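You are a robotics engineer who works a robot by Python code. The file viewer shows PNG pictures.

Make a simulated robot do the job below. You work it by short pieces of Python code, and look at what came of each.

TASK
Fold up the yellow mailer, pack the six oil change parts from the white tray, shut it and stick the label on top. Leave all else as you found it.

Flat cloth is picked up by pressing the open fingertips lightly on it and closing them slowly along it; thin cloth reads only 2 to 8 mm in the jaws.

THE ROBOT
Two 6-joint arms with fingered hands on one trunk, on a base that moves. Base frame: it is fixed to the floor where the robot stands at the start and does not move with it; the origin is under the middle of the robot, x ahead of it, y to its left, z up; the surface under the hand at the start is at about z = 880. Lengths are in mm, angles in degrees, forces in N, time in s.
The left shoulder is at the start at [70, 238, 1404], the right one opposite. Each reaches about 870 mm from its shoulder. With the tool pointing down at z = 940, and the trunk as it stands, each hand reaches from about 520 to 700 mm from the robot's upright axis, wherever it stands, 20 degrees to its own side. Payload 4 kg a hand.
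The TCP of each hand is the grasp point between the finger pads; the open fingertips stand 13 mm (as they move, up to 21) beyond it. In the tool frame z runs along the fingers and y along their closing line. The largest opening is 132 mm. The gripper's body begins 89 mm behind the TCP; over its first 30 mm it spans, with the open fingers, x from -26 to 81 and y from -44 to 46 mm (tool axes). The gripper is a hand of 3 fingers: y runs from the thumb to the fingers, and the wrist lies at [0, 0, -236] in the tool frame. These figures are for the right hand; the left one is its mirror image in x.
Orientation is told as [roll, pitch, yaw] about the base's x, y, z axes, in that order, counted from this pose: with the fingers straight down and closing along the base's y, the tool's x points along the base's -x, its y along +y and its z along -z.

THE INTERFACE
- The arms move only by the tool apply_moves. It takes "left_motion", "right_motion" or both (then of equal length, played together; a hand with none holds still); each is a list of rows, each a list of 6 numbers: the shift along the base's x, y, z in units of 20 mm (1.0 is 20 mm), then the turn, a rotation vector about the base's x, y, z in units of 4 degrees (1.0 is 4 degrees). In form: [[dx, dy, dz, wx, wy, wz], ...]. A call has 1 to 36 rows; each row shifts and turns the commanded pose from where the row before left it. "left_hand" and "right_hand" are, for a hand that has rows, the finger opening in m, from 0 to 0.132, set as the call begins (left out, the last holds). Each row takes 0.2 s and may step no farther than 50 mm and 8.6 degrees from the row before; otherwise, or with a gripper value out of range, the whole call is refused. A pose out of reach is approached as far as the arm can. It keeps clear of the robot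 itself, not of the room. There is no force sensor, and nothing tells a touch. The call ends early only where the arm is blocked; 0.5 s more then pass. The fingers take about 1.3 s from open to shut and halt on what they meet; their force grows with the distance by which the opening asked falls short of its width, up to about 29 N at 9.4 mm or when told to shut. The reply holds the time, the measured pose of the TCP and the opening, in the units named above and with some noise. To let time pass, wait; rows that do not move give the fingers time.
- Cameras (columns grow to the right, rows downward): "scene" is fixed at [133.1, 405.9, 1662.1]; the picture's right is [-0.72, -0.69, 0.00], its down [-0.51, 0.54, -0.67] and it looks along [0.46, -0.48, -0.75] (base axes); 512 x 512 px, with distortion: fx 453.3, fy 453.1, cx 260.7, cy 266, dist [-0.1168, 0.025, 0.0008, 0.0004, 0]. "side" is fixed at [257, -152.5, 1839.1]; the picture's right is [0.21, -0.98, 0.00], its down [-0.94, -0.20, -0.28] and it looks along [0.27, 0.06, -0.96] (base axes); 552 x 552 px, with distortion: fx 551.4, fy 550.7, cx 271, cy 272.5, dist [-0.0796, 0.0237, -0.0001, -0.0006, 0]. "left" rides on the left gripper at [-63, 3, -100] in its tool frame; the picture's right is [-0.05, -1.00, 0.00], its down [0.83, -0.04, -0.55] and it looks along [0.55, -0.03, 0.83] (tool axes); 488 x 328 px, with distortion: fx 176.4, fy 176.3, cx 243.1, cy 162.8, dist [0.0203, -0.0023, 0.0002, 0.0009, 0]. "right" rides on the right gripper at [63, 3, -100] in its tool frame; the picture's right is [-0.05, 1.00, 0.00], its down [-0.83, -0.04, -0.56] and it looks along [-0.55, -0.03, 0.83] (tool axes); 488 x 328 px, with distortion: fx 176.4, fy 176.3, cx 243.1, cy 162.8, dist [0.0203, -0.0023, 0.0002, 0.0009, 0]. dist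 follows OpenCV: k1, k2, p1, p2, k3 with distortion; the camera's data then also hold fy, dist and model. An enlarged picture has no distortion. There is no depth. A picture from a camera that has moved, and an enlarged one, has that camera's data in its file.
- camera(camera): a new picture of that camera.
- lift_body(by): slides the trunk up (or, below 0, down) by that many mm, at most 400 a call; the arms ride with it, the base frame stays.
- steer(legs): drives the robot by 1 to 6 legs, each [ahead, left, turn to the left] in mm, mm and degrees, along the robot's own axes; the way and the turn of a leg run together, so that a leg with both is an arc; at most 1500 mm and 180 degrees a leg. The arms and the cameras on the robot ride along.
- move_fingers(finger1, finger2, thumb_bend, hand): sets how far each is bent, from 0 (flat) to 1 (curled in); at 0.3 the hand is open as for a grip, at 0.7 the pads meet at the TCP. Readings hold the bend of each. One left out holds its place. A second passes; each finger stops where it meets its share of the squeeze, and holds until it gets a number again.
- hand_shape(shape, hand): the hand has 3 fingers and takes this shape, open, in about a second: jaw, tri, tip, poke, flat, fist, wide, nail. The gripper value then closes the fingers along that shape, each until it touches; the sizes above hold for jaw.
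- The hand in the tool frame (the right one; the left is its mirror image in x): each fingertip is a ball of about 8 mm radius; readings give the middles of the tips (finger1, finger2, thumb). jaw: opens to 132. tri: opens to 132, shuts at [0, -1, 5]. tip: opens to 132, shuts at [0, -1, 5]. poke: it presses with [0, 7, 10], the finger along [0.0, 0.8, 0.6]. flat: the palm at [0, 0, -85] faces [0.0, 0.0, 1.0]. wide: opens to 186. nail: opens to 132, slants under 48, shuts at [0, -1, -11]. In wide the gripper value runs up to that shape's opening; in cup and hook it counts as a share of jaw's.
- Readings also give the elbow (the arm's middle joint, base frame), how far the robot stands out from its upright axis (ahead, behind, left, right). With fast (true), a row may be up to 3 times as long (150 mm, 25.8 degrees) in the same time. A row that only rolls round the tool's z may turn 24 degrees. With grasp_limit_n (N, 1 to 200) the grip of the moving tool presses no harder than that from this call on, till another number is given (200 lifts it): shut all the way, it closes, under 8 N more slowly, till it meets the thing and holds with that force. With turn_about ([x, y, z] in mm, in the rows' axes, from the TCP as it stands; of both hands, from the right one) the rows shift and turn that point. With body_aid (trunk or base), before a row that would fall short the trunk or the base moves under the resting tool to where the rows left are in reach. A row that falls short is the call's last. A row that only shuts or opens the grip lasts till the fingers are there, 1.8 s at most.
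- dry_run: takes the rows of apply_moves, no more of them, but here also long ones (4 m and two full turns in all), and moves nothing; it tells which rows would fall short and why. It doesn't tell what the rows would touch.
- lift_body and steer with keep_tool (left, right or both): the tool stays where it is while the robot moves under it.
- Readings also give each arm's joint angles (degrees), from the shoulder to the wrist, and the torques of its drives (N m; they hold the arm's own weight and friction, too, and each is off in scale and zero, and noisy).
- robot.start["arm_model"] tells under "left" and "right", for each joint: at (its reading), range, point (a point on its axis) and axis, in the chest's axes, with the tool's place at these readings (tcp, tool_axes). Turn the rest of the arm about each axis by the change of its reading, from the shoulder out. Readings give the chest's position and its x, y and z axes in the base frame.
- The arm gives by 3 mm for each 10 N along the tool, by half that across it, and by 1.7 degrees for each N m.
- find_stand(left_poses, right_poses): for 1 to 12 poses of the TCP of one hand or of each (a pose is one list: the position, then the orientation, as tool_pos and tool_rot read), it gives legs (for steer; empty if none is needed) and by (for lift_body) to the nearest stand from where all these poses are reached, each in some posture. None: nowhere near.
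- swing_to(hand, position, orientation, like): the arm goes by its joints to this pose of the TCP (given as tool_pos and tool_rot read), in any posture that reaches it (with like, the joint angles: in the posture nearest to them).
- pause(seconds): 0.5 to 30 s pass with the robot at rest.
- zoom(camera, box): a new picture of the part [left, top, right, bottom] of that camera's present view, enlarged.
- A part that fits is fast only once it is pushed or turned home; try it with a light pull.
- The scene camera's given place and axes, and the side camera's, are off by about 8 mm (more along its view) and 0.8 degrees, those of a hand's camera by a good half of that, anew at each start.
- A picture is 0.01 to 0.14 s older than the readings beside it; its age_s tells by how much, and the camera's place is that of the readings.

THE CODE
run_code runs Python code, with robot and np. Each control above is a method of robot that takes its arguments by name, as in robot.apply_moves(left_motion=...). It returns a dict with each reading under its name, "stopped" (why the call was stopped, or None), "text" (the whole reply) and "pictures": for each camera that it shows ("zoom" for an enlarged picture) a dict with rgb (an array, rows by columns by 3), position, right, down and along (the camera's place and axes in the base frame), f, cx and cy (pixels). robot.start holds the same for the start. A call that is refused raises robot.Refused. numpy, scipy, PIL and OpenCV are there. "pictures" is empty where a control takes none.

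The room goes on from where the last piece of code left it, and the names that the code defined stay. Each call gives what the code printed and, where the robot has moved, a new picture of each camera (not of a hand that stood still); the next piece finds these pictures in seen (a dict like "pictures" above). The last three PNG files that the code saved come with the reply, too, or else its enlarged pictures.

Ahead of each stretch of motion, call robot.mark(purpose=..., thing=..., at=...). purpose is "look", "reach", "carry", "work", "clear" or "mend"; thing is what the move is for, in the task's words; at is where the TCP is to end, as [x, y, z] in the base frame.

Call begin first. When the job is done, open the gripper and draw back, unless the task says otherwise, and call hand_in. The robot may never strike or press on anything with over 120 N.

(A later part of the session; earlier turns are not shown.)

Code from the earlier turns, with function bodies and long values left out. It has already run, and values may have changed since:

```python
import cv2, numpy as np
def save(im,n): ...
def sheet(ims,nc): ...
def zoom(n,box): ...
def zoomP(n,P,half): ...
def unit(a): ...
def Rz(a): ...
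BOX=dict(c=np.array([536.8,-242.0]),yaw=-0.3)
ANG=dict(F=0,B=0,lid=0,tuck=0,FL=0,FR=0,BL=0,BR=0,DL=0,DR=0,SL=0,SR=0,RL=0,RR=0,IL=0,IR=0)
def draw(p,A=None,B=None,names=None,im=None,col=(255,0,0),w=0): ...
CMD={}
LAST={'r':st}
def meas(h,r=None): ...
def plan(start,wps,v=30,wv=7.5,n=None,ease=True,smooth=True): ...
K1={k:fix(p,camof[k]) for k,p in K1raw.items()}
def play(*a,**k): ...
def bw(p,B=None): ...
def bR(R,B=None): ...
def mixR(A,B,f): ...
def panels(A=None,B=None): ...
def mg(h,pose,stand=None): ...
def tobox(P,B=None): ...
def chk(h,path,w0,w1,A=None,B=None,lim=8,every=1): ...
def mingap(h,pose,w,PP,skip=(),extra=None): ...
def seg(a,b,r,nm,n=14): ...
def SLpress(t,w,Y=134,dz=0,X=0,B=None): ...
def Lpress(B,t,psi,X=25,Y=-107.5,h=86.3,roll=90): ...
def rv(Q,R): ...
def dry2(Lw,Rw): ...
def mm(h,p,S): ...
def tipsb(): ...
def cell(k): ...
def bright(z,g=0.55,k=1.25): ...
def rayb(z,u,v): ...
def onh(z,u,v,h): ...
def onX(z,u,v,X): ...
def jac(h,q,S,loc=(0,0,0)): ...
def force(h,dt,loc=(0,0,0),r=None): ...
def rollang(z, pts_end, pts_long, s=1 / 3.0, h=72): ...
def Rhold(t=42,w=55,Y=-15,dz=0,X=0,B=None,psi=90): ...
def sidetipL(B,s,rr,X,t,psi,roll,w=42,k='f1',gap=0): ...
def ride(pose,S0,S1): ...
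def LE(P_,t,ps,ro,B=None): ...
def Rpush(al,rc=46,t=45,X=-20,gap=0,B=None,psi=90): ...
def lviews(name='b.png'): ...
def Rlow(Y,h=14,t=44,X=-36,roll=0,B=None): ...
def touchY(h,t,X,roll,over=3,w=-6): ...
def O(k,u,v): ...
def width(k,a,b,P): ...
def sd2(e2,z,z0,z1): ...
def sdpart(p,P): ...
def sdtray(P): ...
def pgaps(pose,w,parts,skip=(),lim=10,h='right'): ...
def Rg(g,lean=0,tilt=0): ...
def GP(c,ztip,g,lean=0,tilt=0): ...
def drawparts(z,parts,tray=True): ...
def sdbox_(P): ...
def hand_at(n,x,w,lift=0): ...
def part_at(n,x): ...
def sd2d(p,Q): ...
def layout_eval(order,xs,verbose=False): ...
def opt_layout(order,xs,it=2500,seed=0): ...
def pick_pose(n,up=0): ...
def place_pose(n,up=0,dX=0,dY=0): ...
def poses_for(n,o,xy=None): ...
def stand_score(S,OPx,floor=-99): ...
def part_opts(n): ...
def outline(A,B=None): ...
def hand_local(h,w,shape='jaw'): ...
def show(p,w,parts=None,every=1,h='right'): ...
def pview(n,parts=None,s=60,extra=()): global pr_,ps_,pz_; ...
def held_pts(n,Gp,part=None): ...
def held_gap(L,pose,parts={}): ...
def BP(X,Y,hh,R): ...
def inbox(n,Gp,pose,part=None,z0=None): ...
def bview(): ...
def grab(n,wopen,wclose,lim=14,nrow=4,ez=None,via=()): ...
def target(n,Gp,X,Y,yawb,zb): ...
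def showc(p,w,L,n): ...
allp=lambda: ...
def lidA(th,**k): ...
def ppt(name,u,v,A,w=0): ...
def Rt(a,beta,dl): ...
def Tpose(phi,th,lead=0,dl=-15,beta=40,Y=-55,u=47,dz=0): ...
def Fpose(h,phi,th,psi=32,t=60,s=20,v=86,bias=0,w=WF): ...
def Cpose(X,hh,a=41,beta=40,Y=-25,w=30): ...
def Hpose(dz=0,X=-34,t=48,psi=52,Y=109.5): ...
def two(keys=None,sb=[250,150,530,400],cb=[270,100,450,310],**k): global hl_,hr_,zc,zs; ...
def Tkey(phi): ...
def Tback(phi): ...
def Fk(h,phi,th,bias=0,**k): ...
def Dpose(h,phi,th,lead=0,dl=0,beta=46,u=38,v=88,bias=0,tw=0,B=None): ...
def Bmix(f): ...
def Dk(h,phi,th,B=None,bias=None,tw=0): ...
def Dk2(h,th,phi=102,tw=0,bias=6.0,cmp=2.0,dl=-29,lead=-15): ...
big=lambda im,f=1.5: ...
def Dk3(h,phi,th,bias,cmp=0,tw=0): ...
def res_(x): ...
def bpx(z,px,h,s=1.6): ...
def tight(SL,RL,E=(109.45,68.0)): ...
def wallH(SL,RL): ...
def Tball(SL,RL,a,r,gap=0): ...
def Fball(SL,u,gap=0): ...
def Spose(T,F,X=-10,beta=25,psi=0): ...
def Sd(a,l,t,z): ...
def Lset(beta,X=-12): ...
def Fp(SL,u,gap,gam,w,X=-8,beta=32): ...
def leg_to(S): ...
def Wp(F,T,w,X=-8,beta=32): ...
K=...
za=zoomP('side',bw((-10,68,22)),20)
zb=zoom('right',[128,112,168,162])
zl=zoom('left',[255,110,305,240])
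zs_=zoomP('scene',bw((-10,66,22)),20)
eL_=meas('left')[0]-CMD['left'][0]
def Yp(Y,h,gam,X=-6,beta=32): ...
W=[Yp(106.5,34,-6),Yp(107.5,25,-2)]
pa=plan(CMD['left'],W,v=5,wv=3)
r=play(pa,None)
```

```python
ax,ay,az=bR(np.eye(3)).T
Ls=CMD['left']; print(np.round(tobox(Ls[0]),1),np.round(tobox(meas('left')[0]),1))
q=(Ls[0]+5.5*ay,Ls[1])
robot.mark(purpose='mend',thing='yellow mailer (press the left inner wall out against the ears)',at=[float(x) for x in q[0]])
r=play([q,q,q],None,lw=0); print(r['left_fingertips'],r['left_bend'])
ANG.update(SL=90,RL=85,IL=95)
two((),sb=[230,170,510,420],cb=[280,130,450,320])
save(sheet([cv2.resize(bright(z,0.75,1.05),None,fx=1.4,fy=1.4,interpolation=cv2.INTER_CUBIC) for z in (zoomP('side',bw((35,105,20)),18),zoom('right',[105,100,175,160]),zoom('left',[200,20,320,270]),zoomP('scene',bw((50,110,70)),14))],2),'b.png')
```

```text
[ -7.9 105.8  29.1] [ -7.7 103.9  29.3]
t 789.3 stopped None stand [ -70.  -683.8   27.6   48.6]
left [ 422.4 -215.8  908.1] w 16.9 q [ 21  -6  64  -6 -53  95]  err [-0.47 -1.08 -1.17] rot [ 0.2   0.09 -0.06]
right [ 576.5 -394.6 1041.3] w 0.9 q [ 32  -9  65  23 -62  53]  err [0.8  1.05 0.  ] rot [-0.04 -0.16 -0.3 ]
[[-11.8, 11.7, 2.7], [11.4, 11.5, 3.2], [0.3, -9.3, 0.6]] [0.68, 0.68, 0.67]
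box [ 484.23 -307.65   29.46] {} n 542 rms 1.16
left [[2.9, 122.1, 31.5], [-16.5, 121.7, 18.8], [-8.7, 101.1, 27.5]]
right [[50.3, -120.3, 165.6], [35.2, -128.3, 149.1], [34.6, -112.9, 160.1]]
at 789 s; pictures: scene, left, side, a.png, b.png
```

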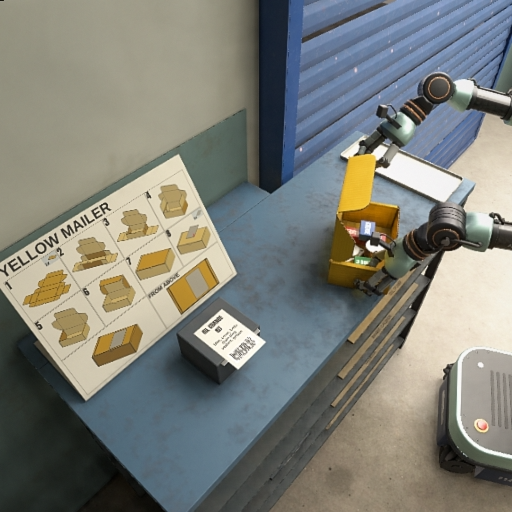

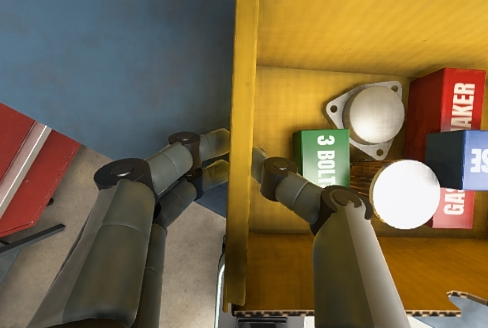

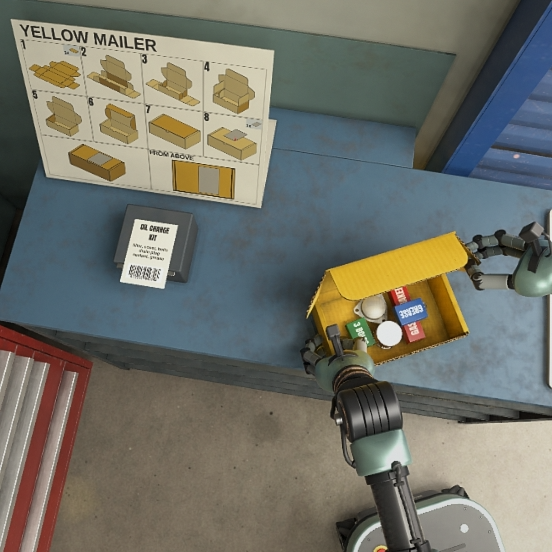

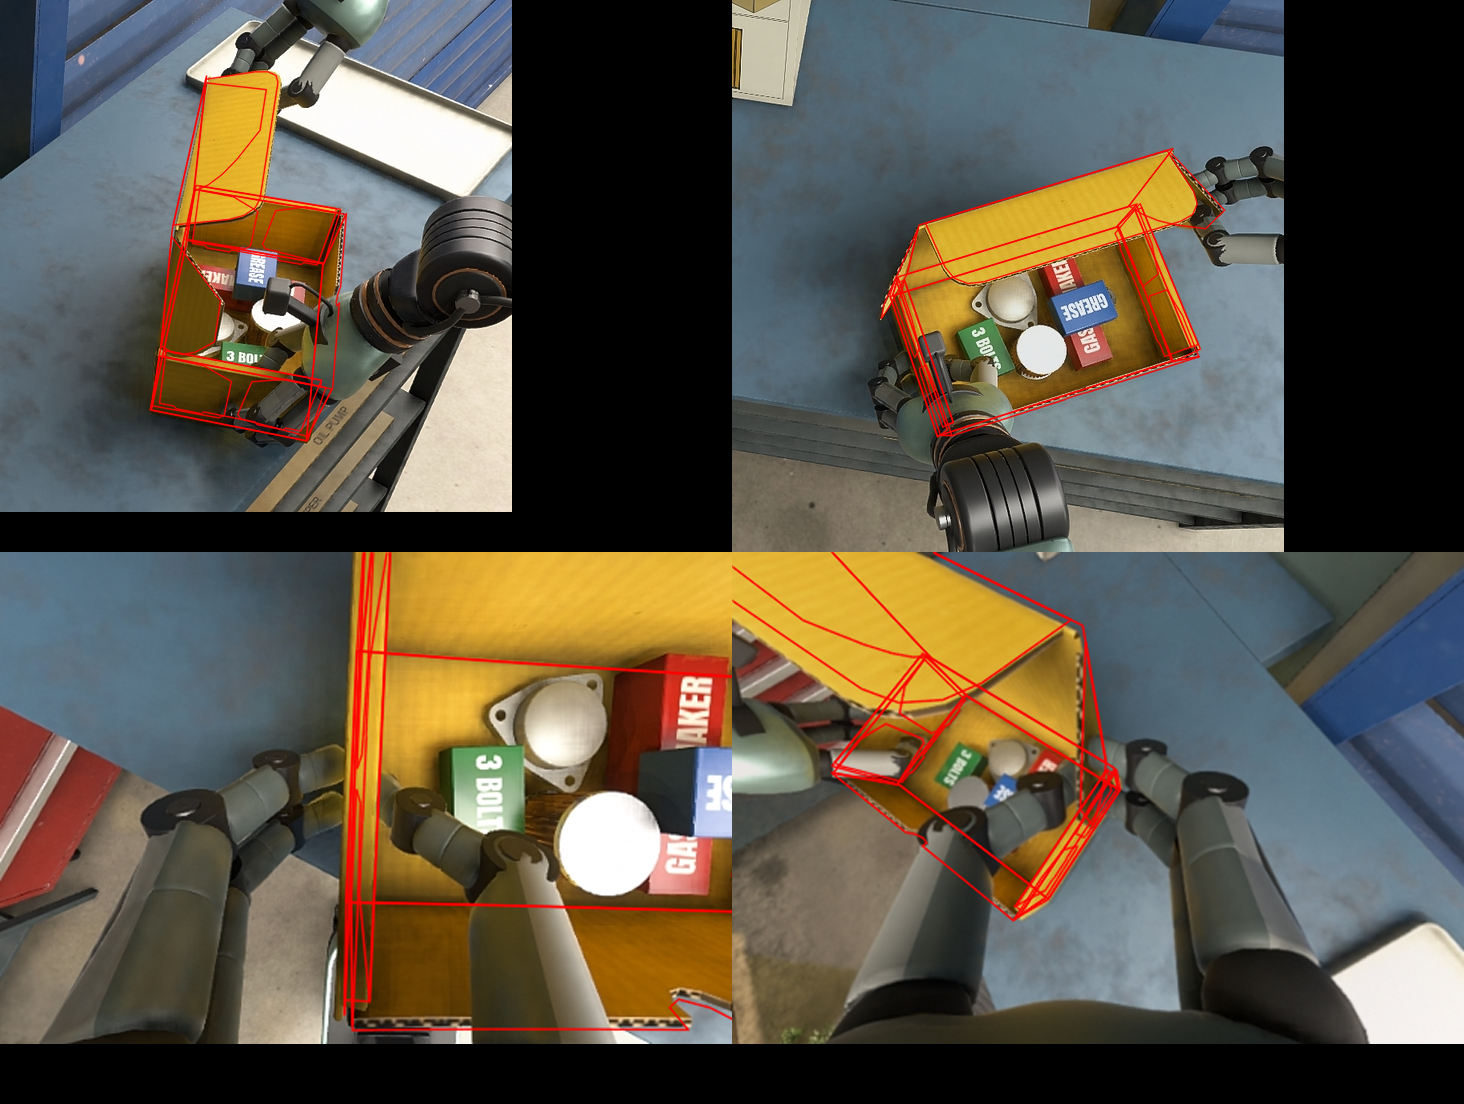

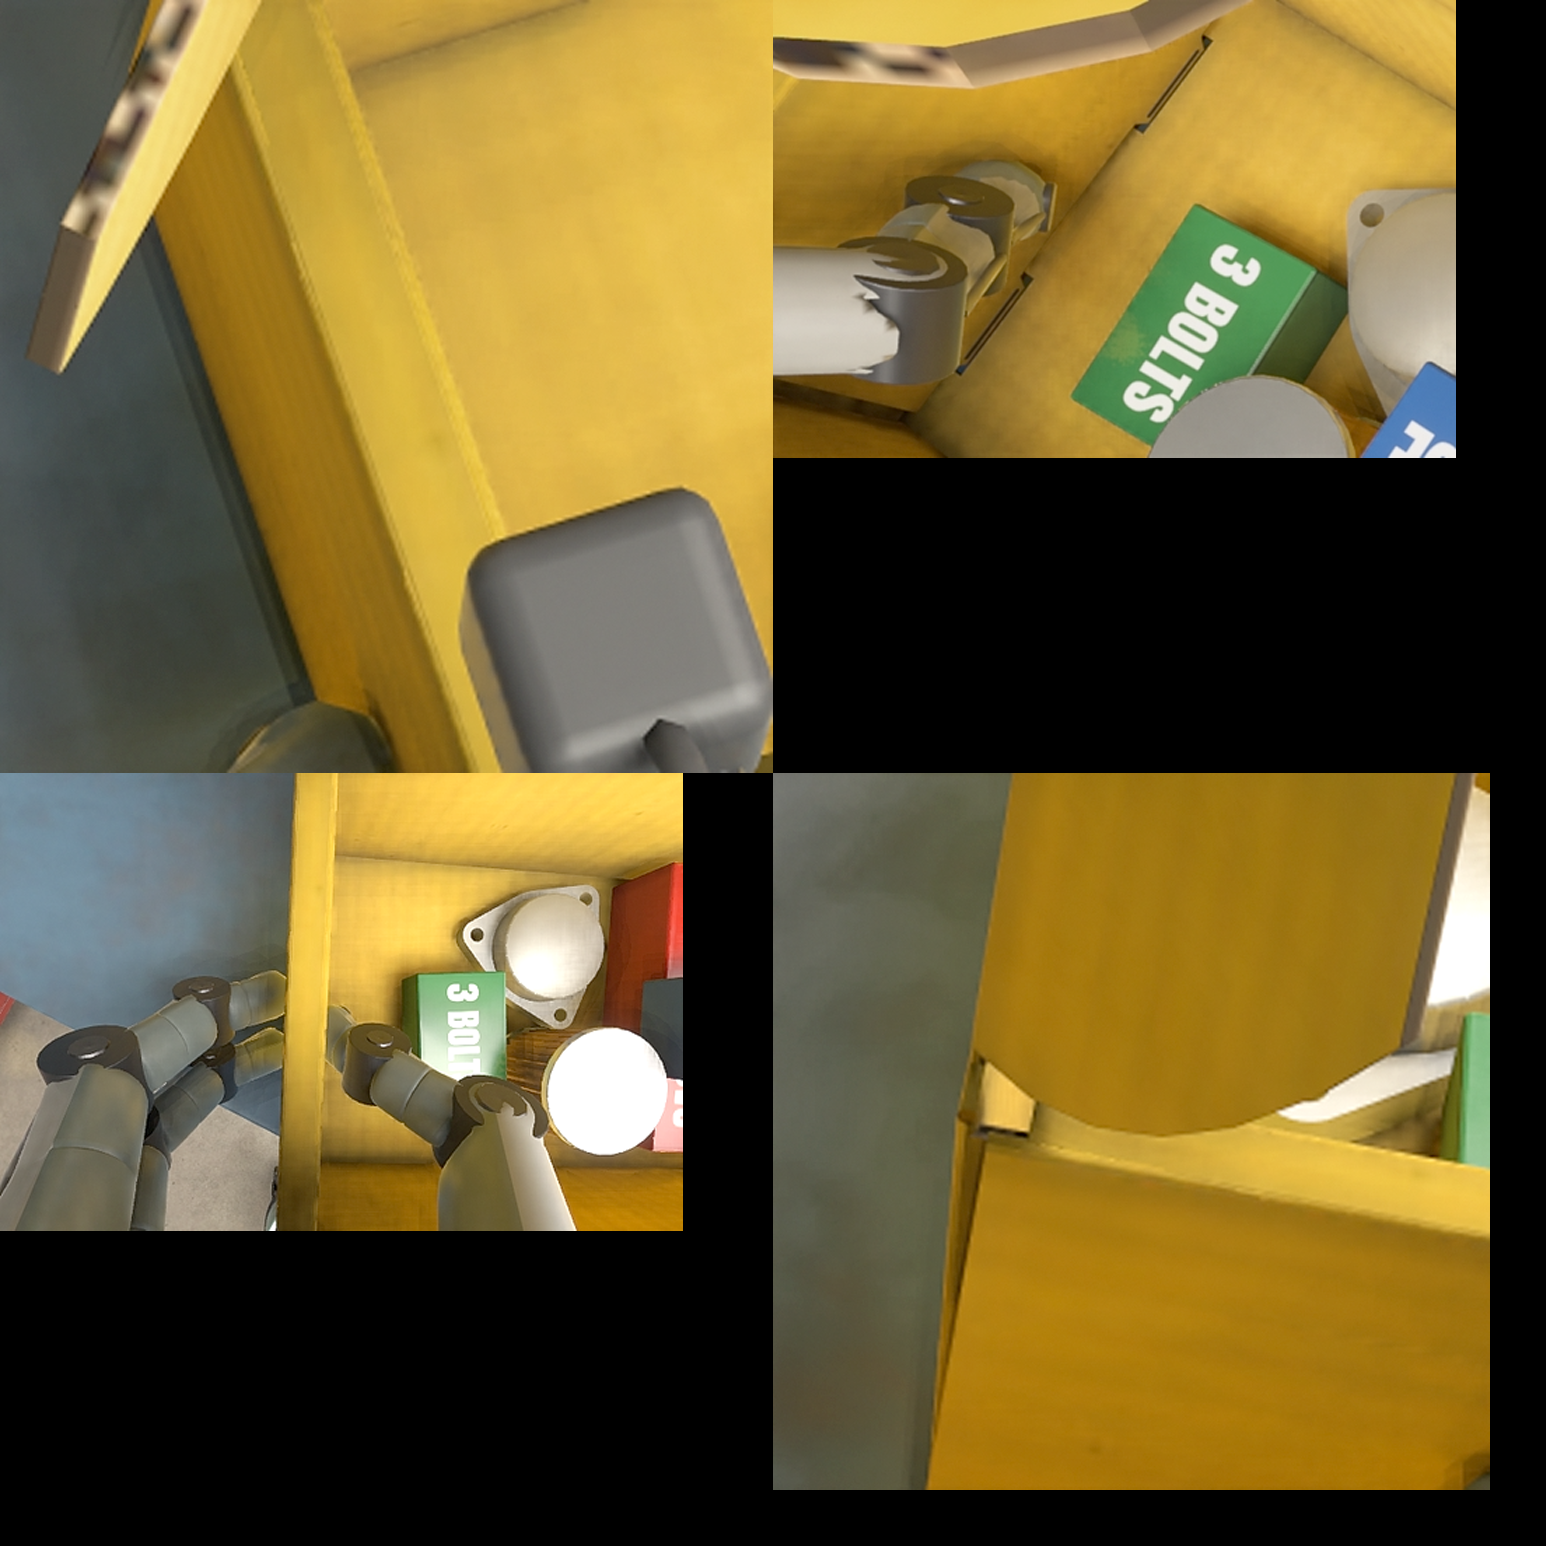

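```python
def tabs_view():
    return [cv2.resize(bright(zoomP('right',bw((X,105,3)),11),0.75,1.05),None,fx=1.3,fy=1.3,interpolation=cv2.INTER_CUBIC) for X in (35,-35)]
v0=tabs_view()
Ls=CMD['left']; tq0=np.array(LAST['r']['left_joint torques'])
pa=[(Ls[0]-az*d,Ls[1]) for d in (2,5,8,10,10)]
robot.mark(purpose='mend',thing='yellow mailer (press the left inner wall down into its slots)',at=[float(x) for x in pa[-1][0]])
r=play(pa,None); print(r['left_fingertips'],r['left_bend']); tipsb()
print(force('left',np.array(r['left_joint torques'])-tq0))
save(sheet(v0+tabs_view(),2),'b.png')
```

```text
t 790.4 stopped None stand [ -70.1 -683.9   27.6   49.5]
left [ 422.8 -215.5  906.7] w 16.3 q [ 21  -6  63  -7 -52  95]  err [-0.07 -0.78  7.43] rot [ 0.63 -0.47 -0.  ]
right [ 574.5 -395.4 1041.1] w 0.9 q [ 32  -9  64  23 -62  53]  err [-1.2   0.25 -0.2 ] rot [-0.16 -0.17 -0.27]
[[-11.8, 11.7, 2.7], [11.4, 11.5, 3.2], [0.3, -9.3, 0.6]] [0.69, 0.69, 0.67]
left [[3.3, 122.2, 30.3], [-16.0, 121.7, 17.3], [-8.1, 101.1, 26.1]]
right [[48.1, -120.0, 165.4], [33.0, -128.0, 148.9], [32.4, -112.6, 159.9]]
(array([  5.2,   4.6, -12.8]), array([-3.8,  1.9,  0. , -3.8, -0.3, -0.3,  0. ]))
at 790 s; pictures: scene, side, b.png
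```

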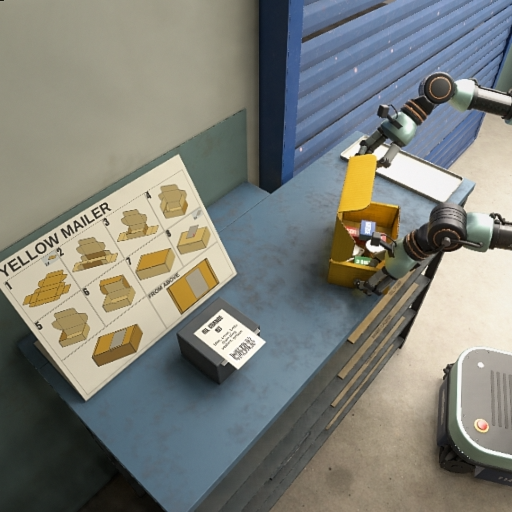

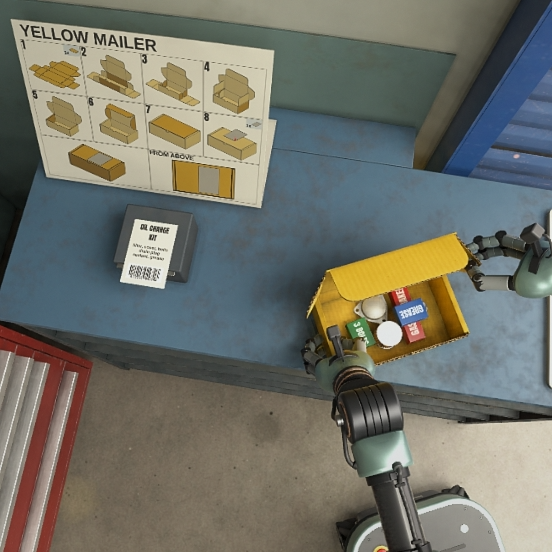

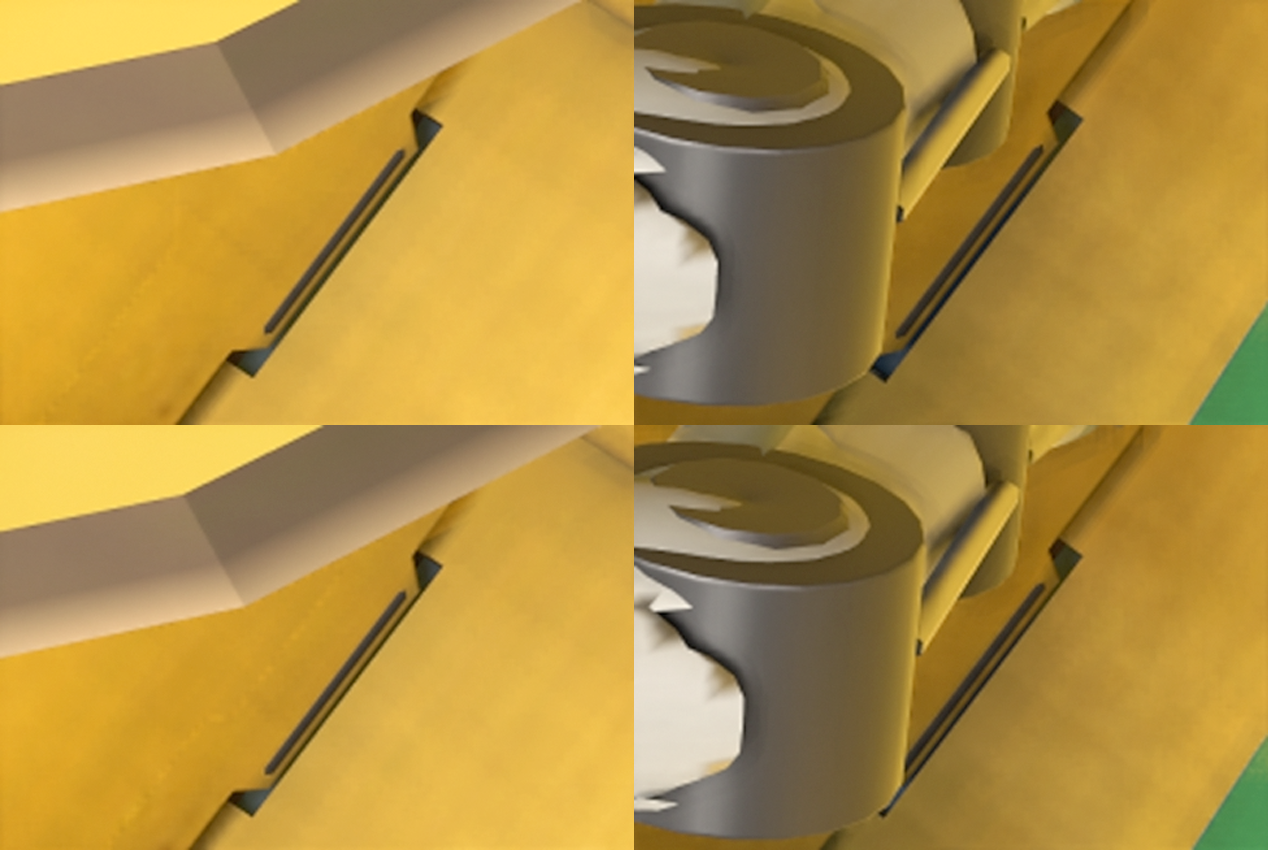

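```python
zr=zoomP('right',bw((35,105,3)),7)
ims=[cv2.resize(bright(z,0.7,1.1),None,fx=1.4,fy=1.4,interpolation=cv2.INTER_CUBIC) for z in (zr,zoomP('scene',bw((35,-105,3)),12),zoomP('scene',bw((-35,-105,3)),12),zoomP('side',bw((0,-105,3)),24))]
save(sheet(ims,2),'b.png')
print(np.round(tobox(zr['position']),1),zr['f'],zr['rgb'].shape)
print([k for k in K1.keys()] if 'K1' in globals() else None)
```

```text
[  17.6 -157.6  274.5] 2818.8 (327, 488, 3)
['tray_r', 'tray_r1', 'tray_r2', 'tray_s', 'tray_s1', 'tray_s2', 'lab_s', 'lab_l', 'board', 'board2', 'lab_side', 'side', 'scene', 'right', 'left', 'tray_l', 'tray_l1', 'tray_l2']
at 790 s; pictures: b.png
```

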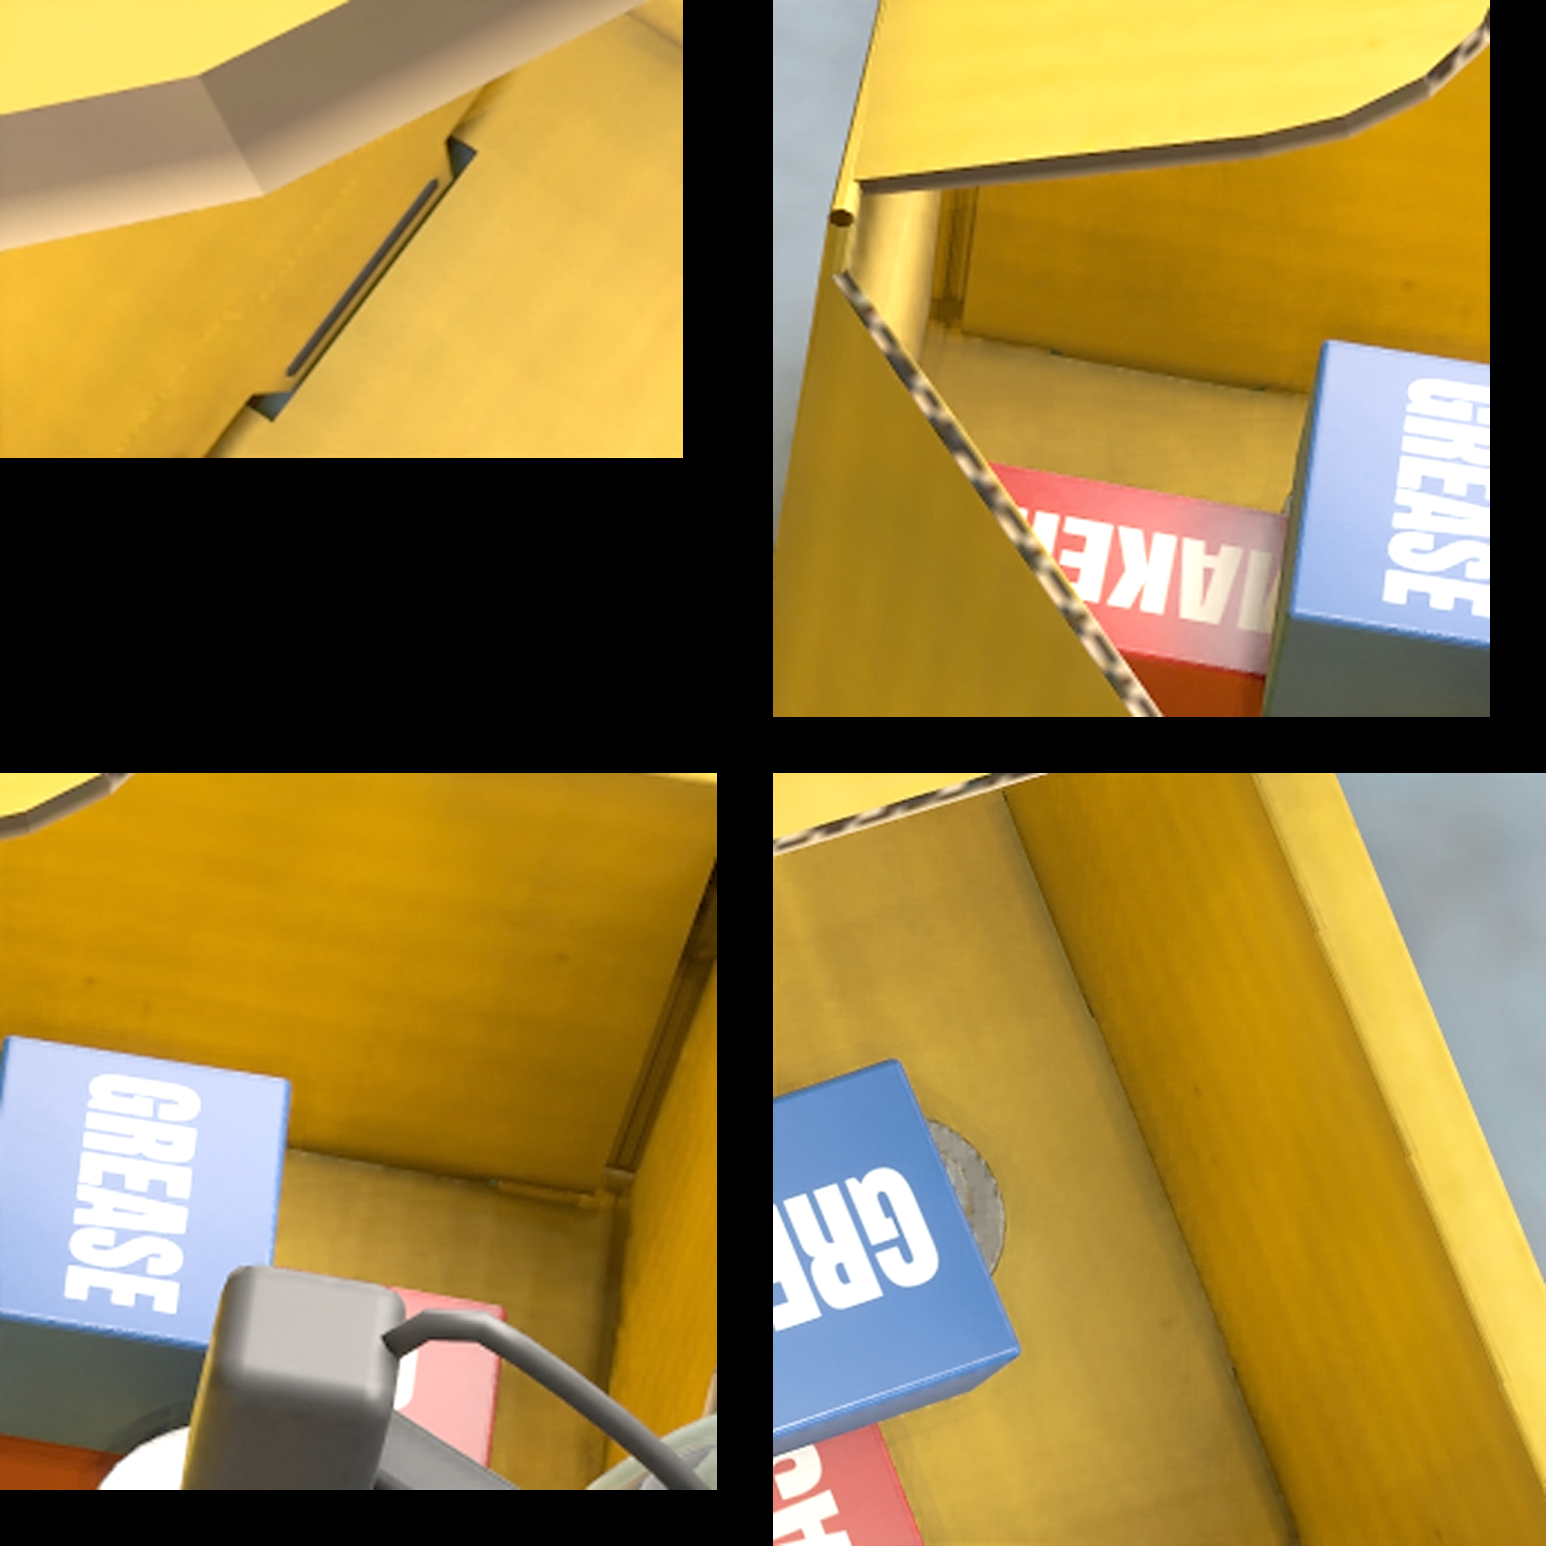

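```python
Ls=CMD['left']
pa=[(Ls[0]+az*d,Ls[1]) for d in (4,8,11)]
robot.mark(purpose='clear',thing='yellow mailer (left side wall)',at=[float(x) for x in pa[-1][0]])
r=play(pa,None,lw=34); print(r['left_fingertips'],r['left_bend']); tipsb()
save(sheet(tabs_view()+[cv2.resize(bright(z,0.75,1.05),None,fx=1.3,fy=1.3,interpolation=cv2.INTER_CUBIC) for z in (zoom('left',[200,20,320,270]),zoom('right',[95,90,185,170]))],2),'b.png')
```

```text
t 791.5 stopped None stand [ -69.9 -683.9   27.6   48.6]
left [ 424.6 -215.4  910.2] w 33.8 q [ 21  -6  64  -6 -53  95]  err [ 1.73 -0.68 -0.07] rot [0.25 0.01 0.14]
right [ 576.  -396.3 1040. ] w 0.9 q [ 32  -9  65  23 -62  53]  err [ 0.3  -0.65 -1.3 ] rot [-0.09 -0.04 -0.23]
[[-12.6, 23.4, 3.2], [12.4, 23.8, 4.1], [0.1, -23.4, 3.2]] [0.61, 0.61, 0.6]
left [[5.9, 133.1, 33.3], [-14.8, 133.1, 19.2], [-5.0, 86.2, 28.0]]
right [[49.0, -121.5, 164.3], [33.9, -129.5, 147.8], [33.3, -114.1, 158.9]]
at 791 s; pictures: scene, left, side, b.png
```

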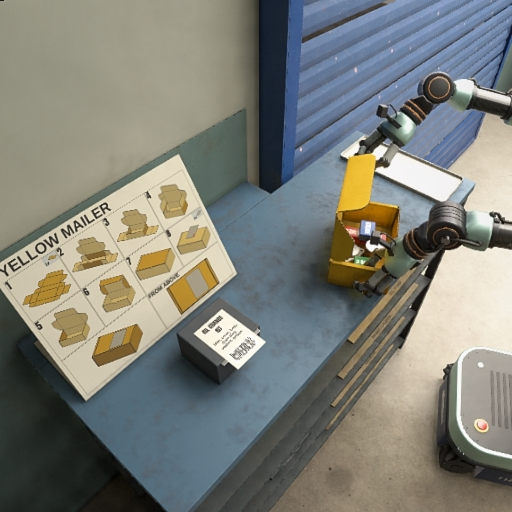

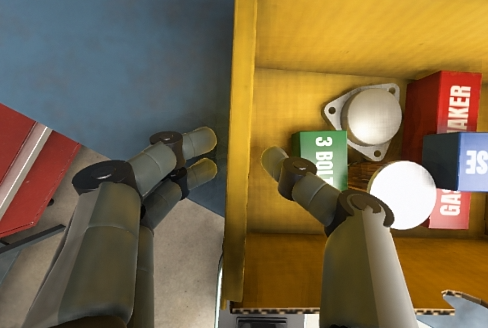

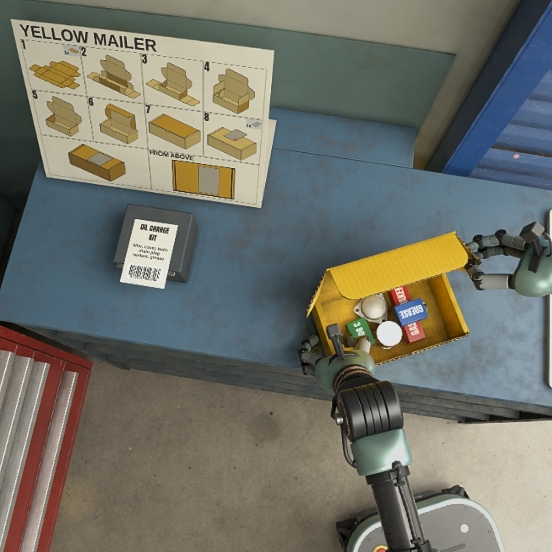

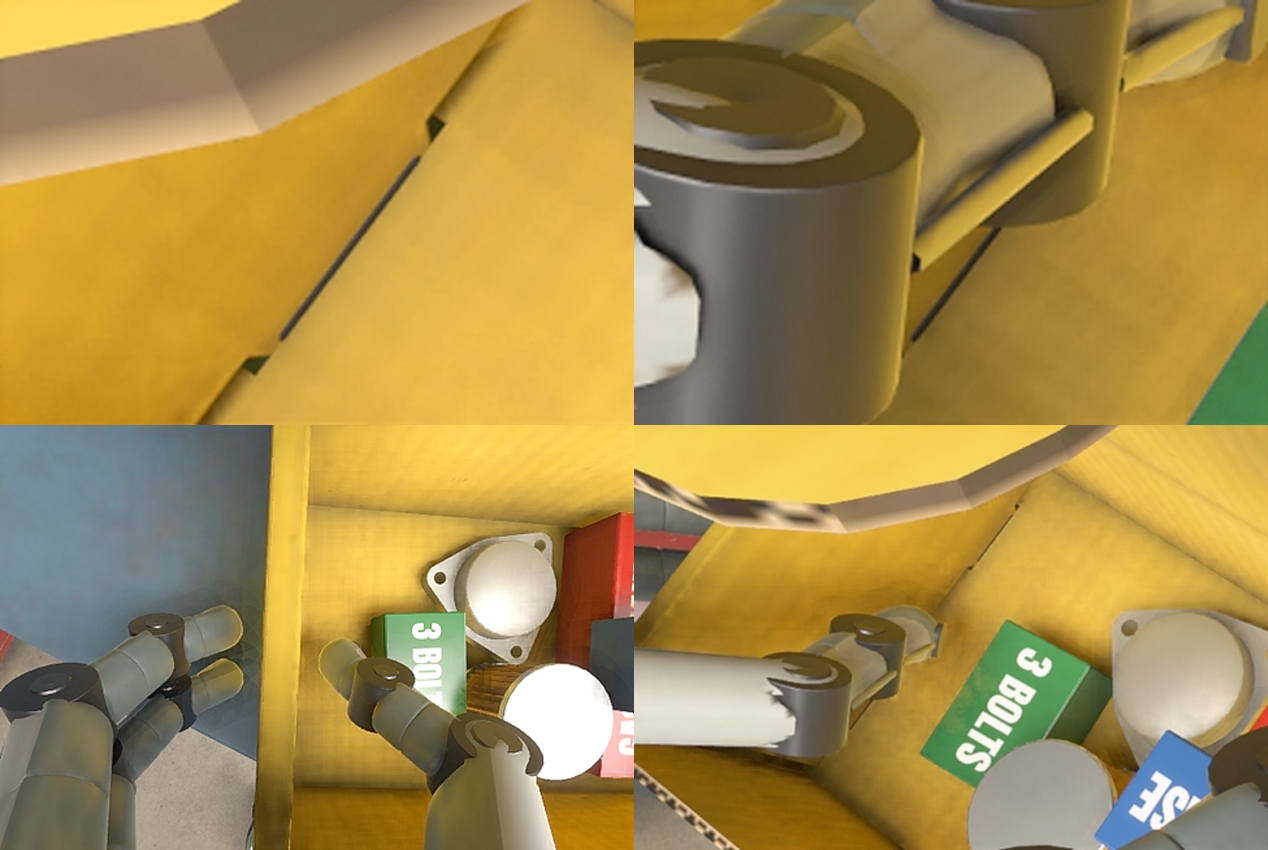

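```python
ax,ay,az=bR(np.eye(3)).T
Ls=CMD['left']; thb=np.array(LAST['r']['left_fingertips'][2])
def Thp(X,Y,h,R=Ls[1]): return (bw([X,Y,h])-R@thb,R)
ANG.update(SL=89.5,RL=78,IL=100)
Rn=Yp(110,80,-6,beta=30)[1]
W=[Thp(-6,88,66,mixR(Ls[1],Rn,0.5)),Thp(-5,94,84,Rn),Thp(-4,104,86,Rn),Thp(-4,105.5,81,Rn)]
pa=plan(Ls,W,v=16); chk('left',pa,34,34,lim=14)
robot.mark(purpose='reach',thing='yellow mailer (top of the left side wall)',at=[float(x) for x in pa[-1][0]])
assert min(mingap('left',p,34,panels()) for p in pa[:-1])>1.5
r=play(pa,None); tipsb()
save(sheet(tabs_view()+[cv2.resize(bright(z,0.75,1.05),None,fx=1.3,fy=1.3,interpolation=cv2.INTER_CUBIC) for z in (zoom('left',[210,110,330,200]),zoomP('right',bw((0,107,76)),20),zoomP('side',bw((0,107,76)),20),zoomP('scene',bw((0,107,76)),16))],2),'b.png')
```

```text
0 [ -8 111  37] 34 (11, [22, -5, 64, -5, -54, 95]) [(10.2, 'IL', 'thtip', 38, 5), (12.8, 'SL', 'f2tip', 24, 15)]
1 [ -8 111  52] 34 (12, [22, -5, 67, -4, -57, 94]) [(10.7, 'IL', 'thtip', 24, 5), (12.7, 'SL', 'f2tip', 38, 15)]
2 [ -8 111  66] 34 (12, [22, -5, 70, -3, -60, 94]) [(11.1, 'IL', 'thtip', 9, 5), (12.7, 'SL', 'f2tip', 52, 15), (13.4, 'RL', 'thtip', 25, 5)]
3 [ -7 115  81] 34 (15, [22, -4, 72, 0, -64, 94]) [(9.5, 'IL', 'thtip', -5, 4), (9.5, 'RL', 'thtip', 25, 4)]
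4 [ -6 126  86] 34 (19, [22, -2, 73, 2, -65, 93]) [(4.3, 'IL', 'thtip', -12, 3), (4.3, 'RL', 'thtip', 16, 3), (9.4, 'SL', 'thtip', 83, 3)]
5 [ -6 129  81] 34 (20, [22, -2, 72, 3, -64, 93]) [(-1.3, 'IL', 'thtip', -7, 3), (-1.3, 'RL', 'thtip', 12, 3), (4.0, 'SL', 'thtip', 78, 3)]
t 793.7 stopped None stand [ -70.  -683.9   27.6   48.7]
left [ 417.  -199.5  961.6] w 33.3 q [ 21  -2  74   1 -65  93]  err [ 1.06 -1.52  0.04] rot [ 0.52  0.35 -0.06]
right [ 575.7 -395.8 1039.9] w 0.4 q [ 32  -9  65  23 -62  53]  err [ 0.   -0.15 -1.4 ] rot [-0.12 -0.11 -0.3 ]
left [[7.3, 151.1, 80.4], [-13.9, 151.4, 68.7], [-3.5, 101.0, 80.2]]
right [[49.0, -121.0, 164.2], [33.9, -129.0, 147.7], [33.3, -113.5, 158.7]]
at 794 s; pictures: scene, left, side
```

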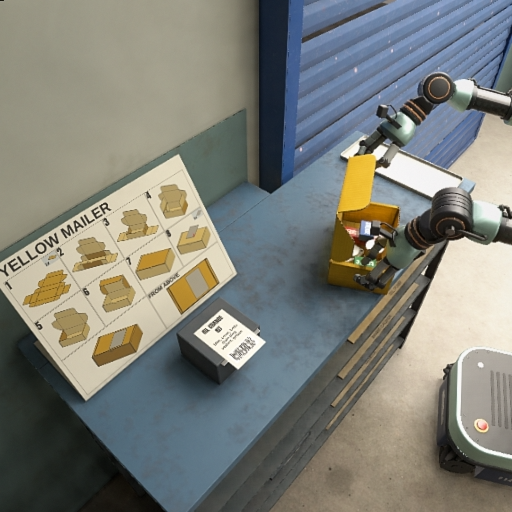

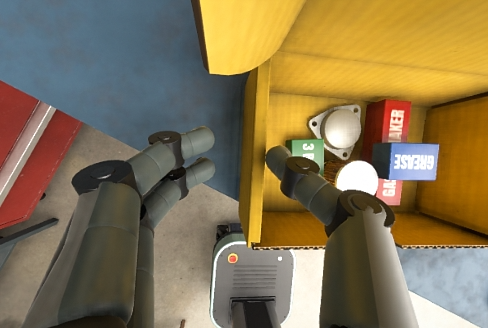

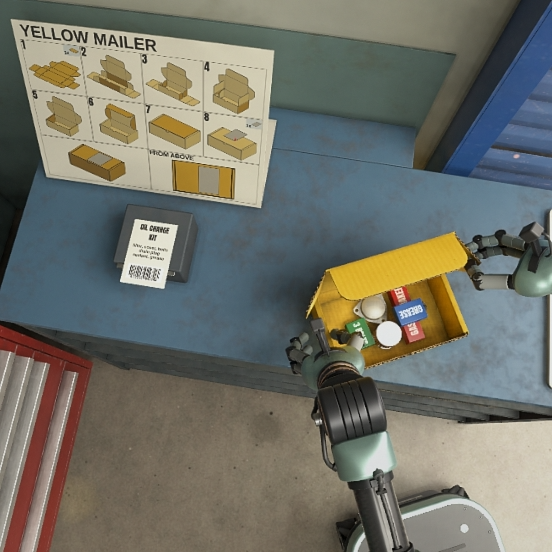

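```python
print(LAST['r']['left_fingertips'])
Z_=[draw(zoom('left',[215,110,335,200]),names=['RL','IL','SL']),zoomP('right',bw((0,107,76)),20),zoomP('side',bw((0,107,76)),20),zoomP('scene',bw((0,107,76)),16)]
Z_=[z if isinstance(z,np.ndarray) else z['rgb'] for z in Z_]
save(sheet([cv2.resize(z,None,fx=1.3,fy=1.3,interpolation=cv2.INTER_CUBIC) for z in Z_],2),'c.png')
```

```text
[[-11.6, 23.9, 5.2], [12.6, 25.2, 4.7], [0.2, -26.0, 4.1]]
at 794 s; pictures: c.png
```

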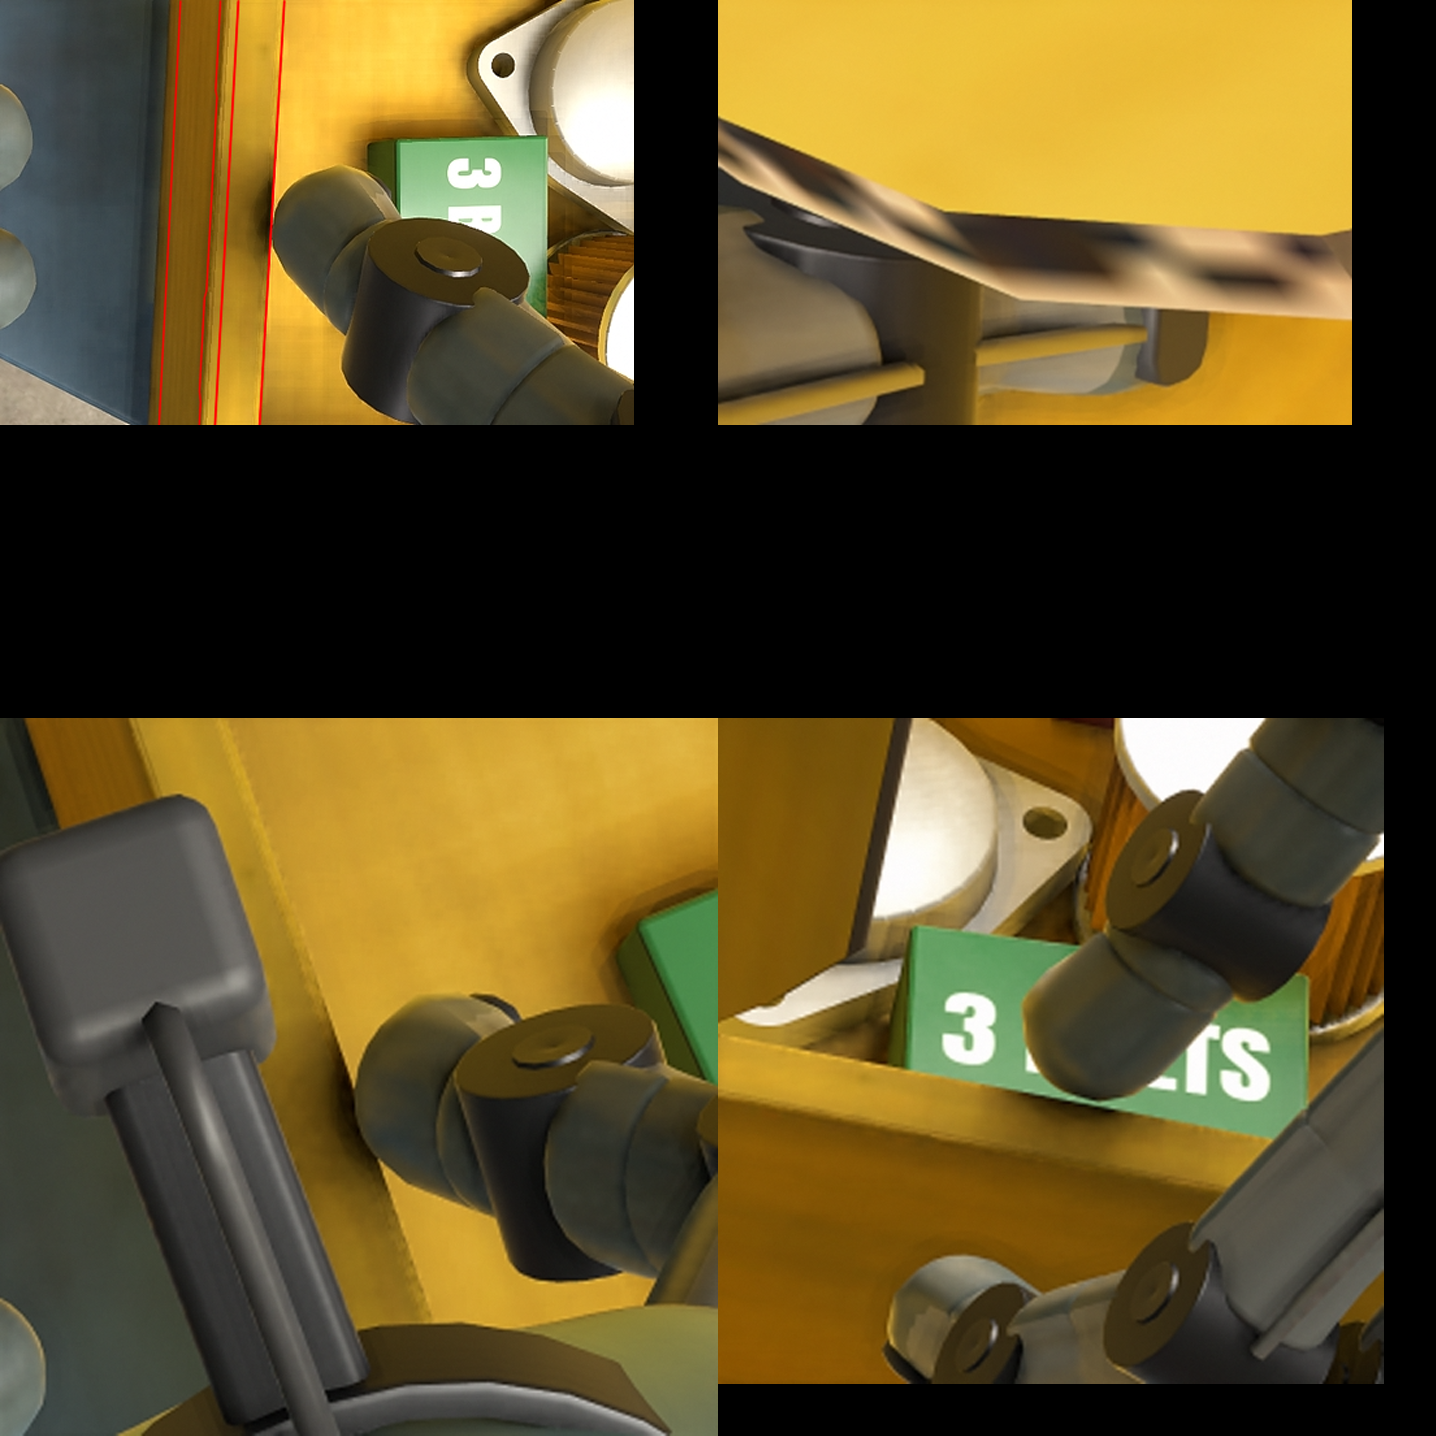

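```python
Ls=CMD['left']; tq0=np.array(LAST['r']['left_joint torques'])
pa=[(Ls[0]+az*a+ay*b,Ls[1]) for a,b in ((4,2),(5,7),(2,8),(-3,8),(-8,8),(-12,8),(-12,8))]
robot.mark(purpose='work',thing='yellow mailer (press the left inner wall down into its slots)',at=[float(x) for x in pa[-1][0]])
r=play(pa,None); tipsb(); print(r['left_fingertips']); print(force('left',np.array(r['left_joint torques'])-tq0))
def pv():
    Z_=[draw(zoom('left',[215,110,335,200]),names=['RL','IL','SL']),zoomP('side',bw((0,107,76)),20)['rgb']]
    save(sheet(tabs_view()+[cv2.resize(z,None,fx=1.3,fy=1.3,interpolation=cv2.INTER_CUBIC) for z in Z_],2),'c.png')
pv()
```

```text
t 795.4 stopped None stand [ -70.  -683.9   27.6   48.5]
left [ 416.2 -191.6  957.4] w 35.2 q [ 22  -1  72   4 -64  93]  err [ 4.19 -0.58  7.84] rot [-0.01 -0.58  0.09]
right [ 576.1 -396.2 1040.6] w 0.4 q [ 32  -9  64  23 -62  53]  err [ 0.4  -0.55 -0.7 ] rot [-0.04 -0.16 -0.2 ]
left [[10.5, 158.4, 76.0], [-10.6, 158.4, 64.1], [-0.7, 109.0, 78.3]]
right [[49.1, -121.5, 164.9], [34.1, -129.5, 148.4], [33.4, -114.1, 159.4]]
[[-11.6, 23.9, 5.2], [12.6, 25.2, 4.7], [-0.4, -25.5, 2.2]]
(array([  2.1,   4.5, -12.5]), array([-5.4,  2.4,  0. , -4.6, -0.9, -0.7,  0. ]))
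at 795 s; pictures: scene, left, side, c.png
```

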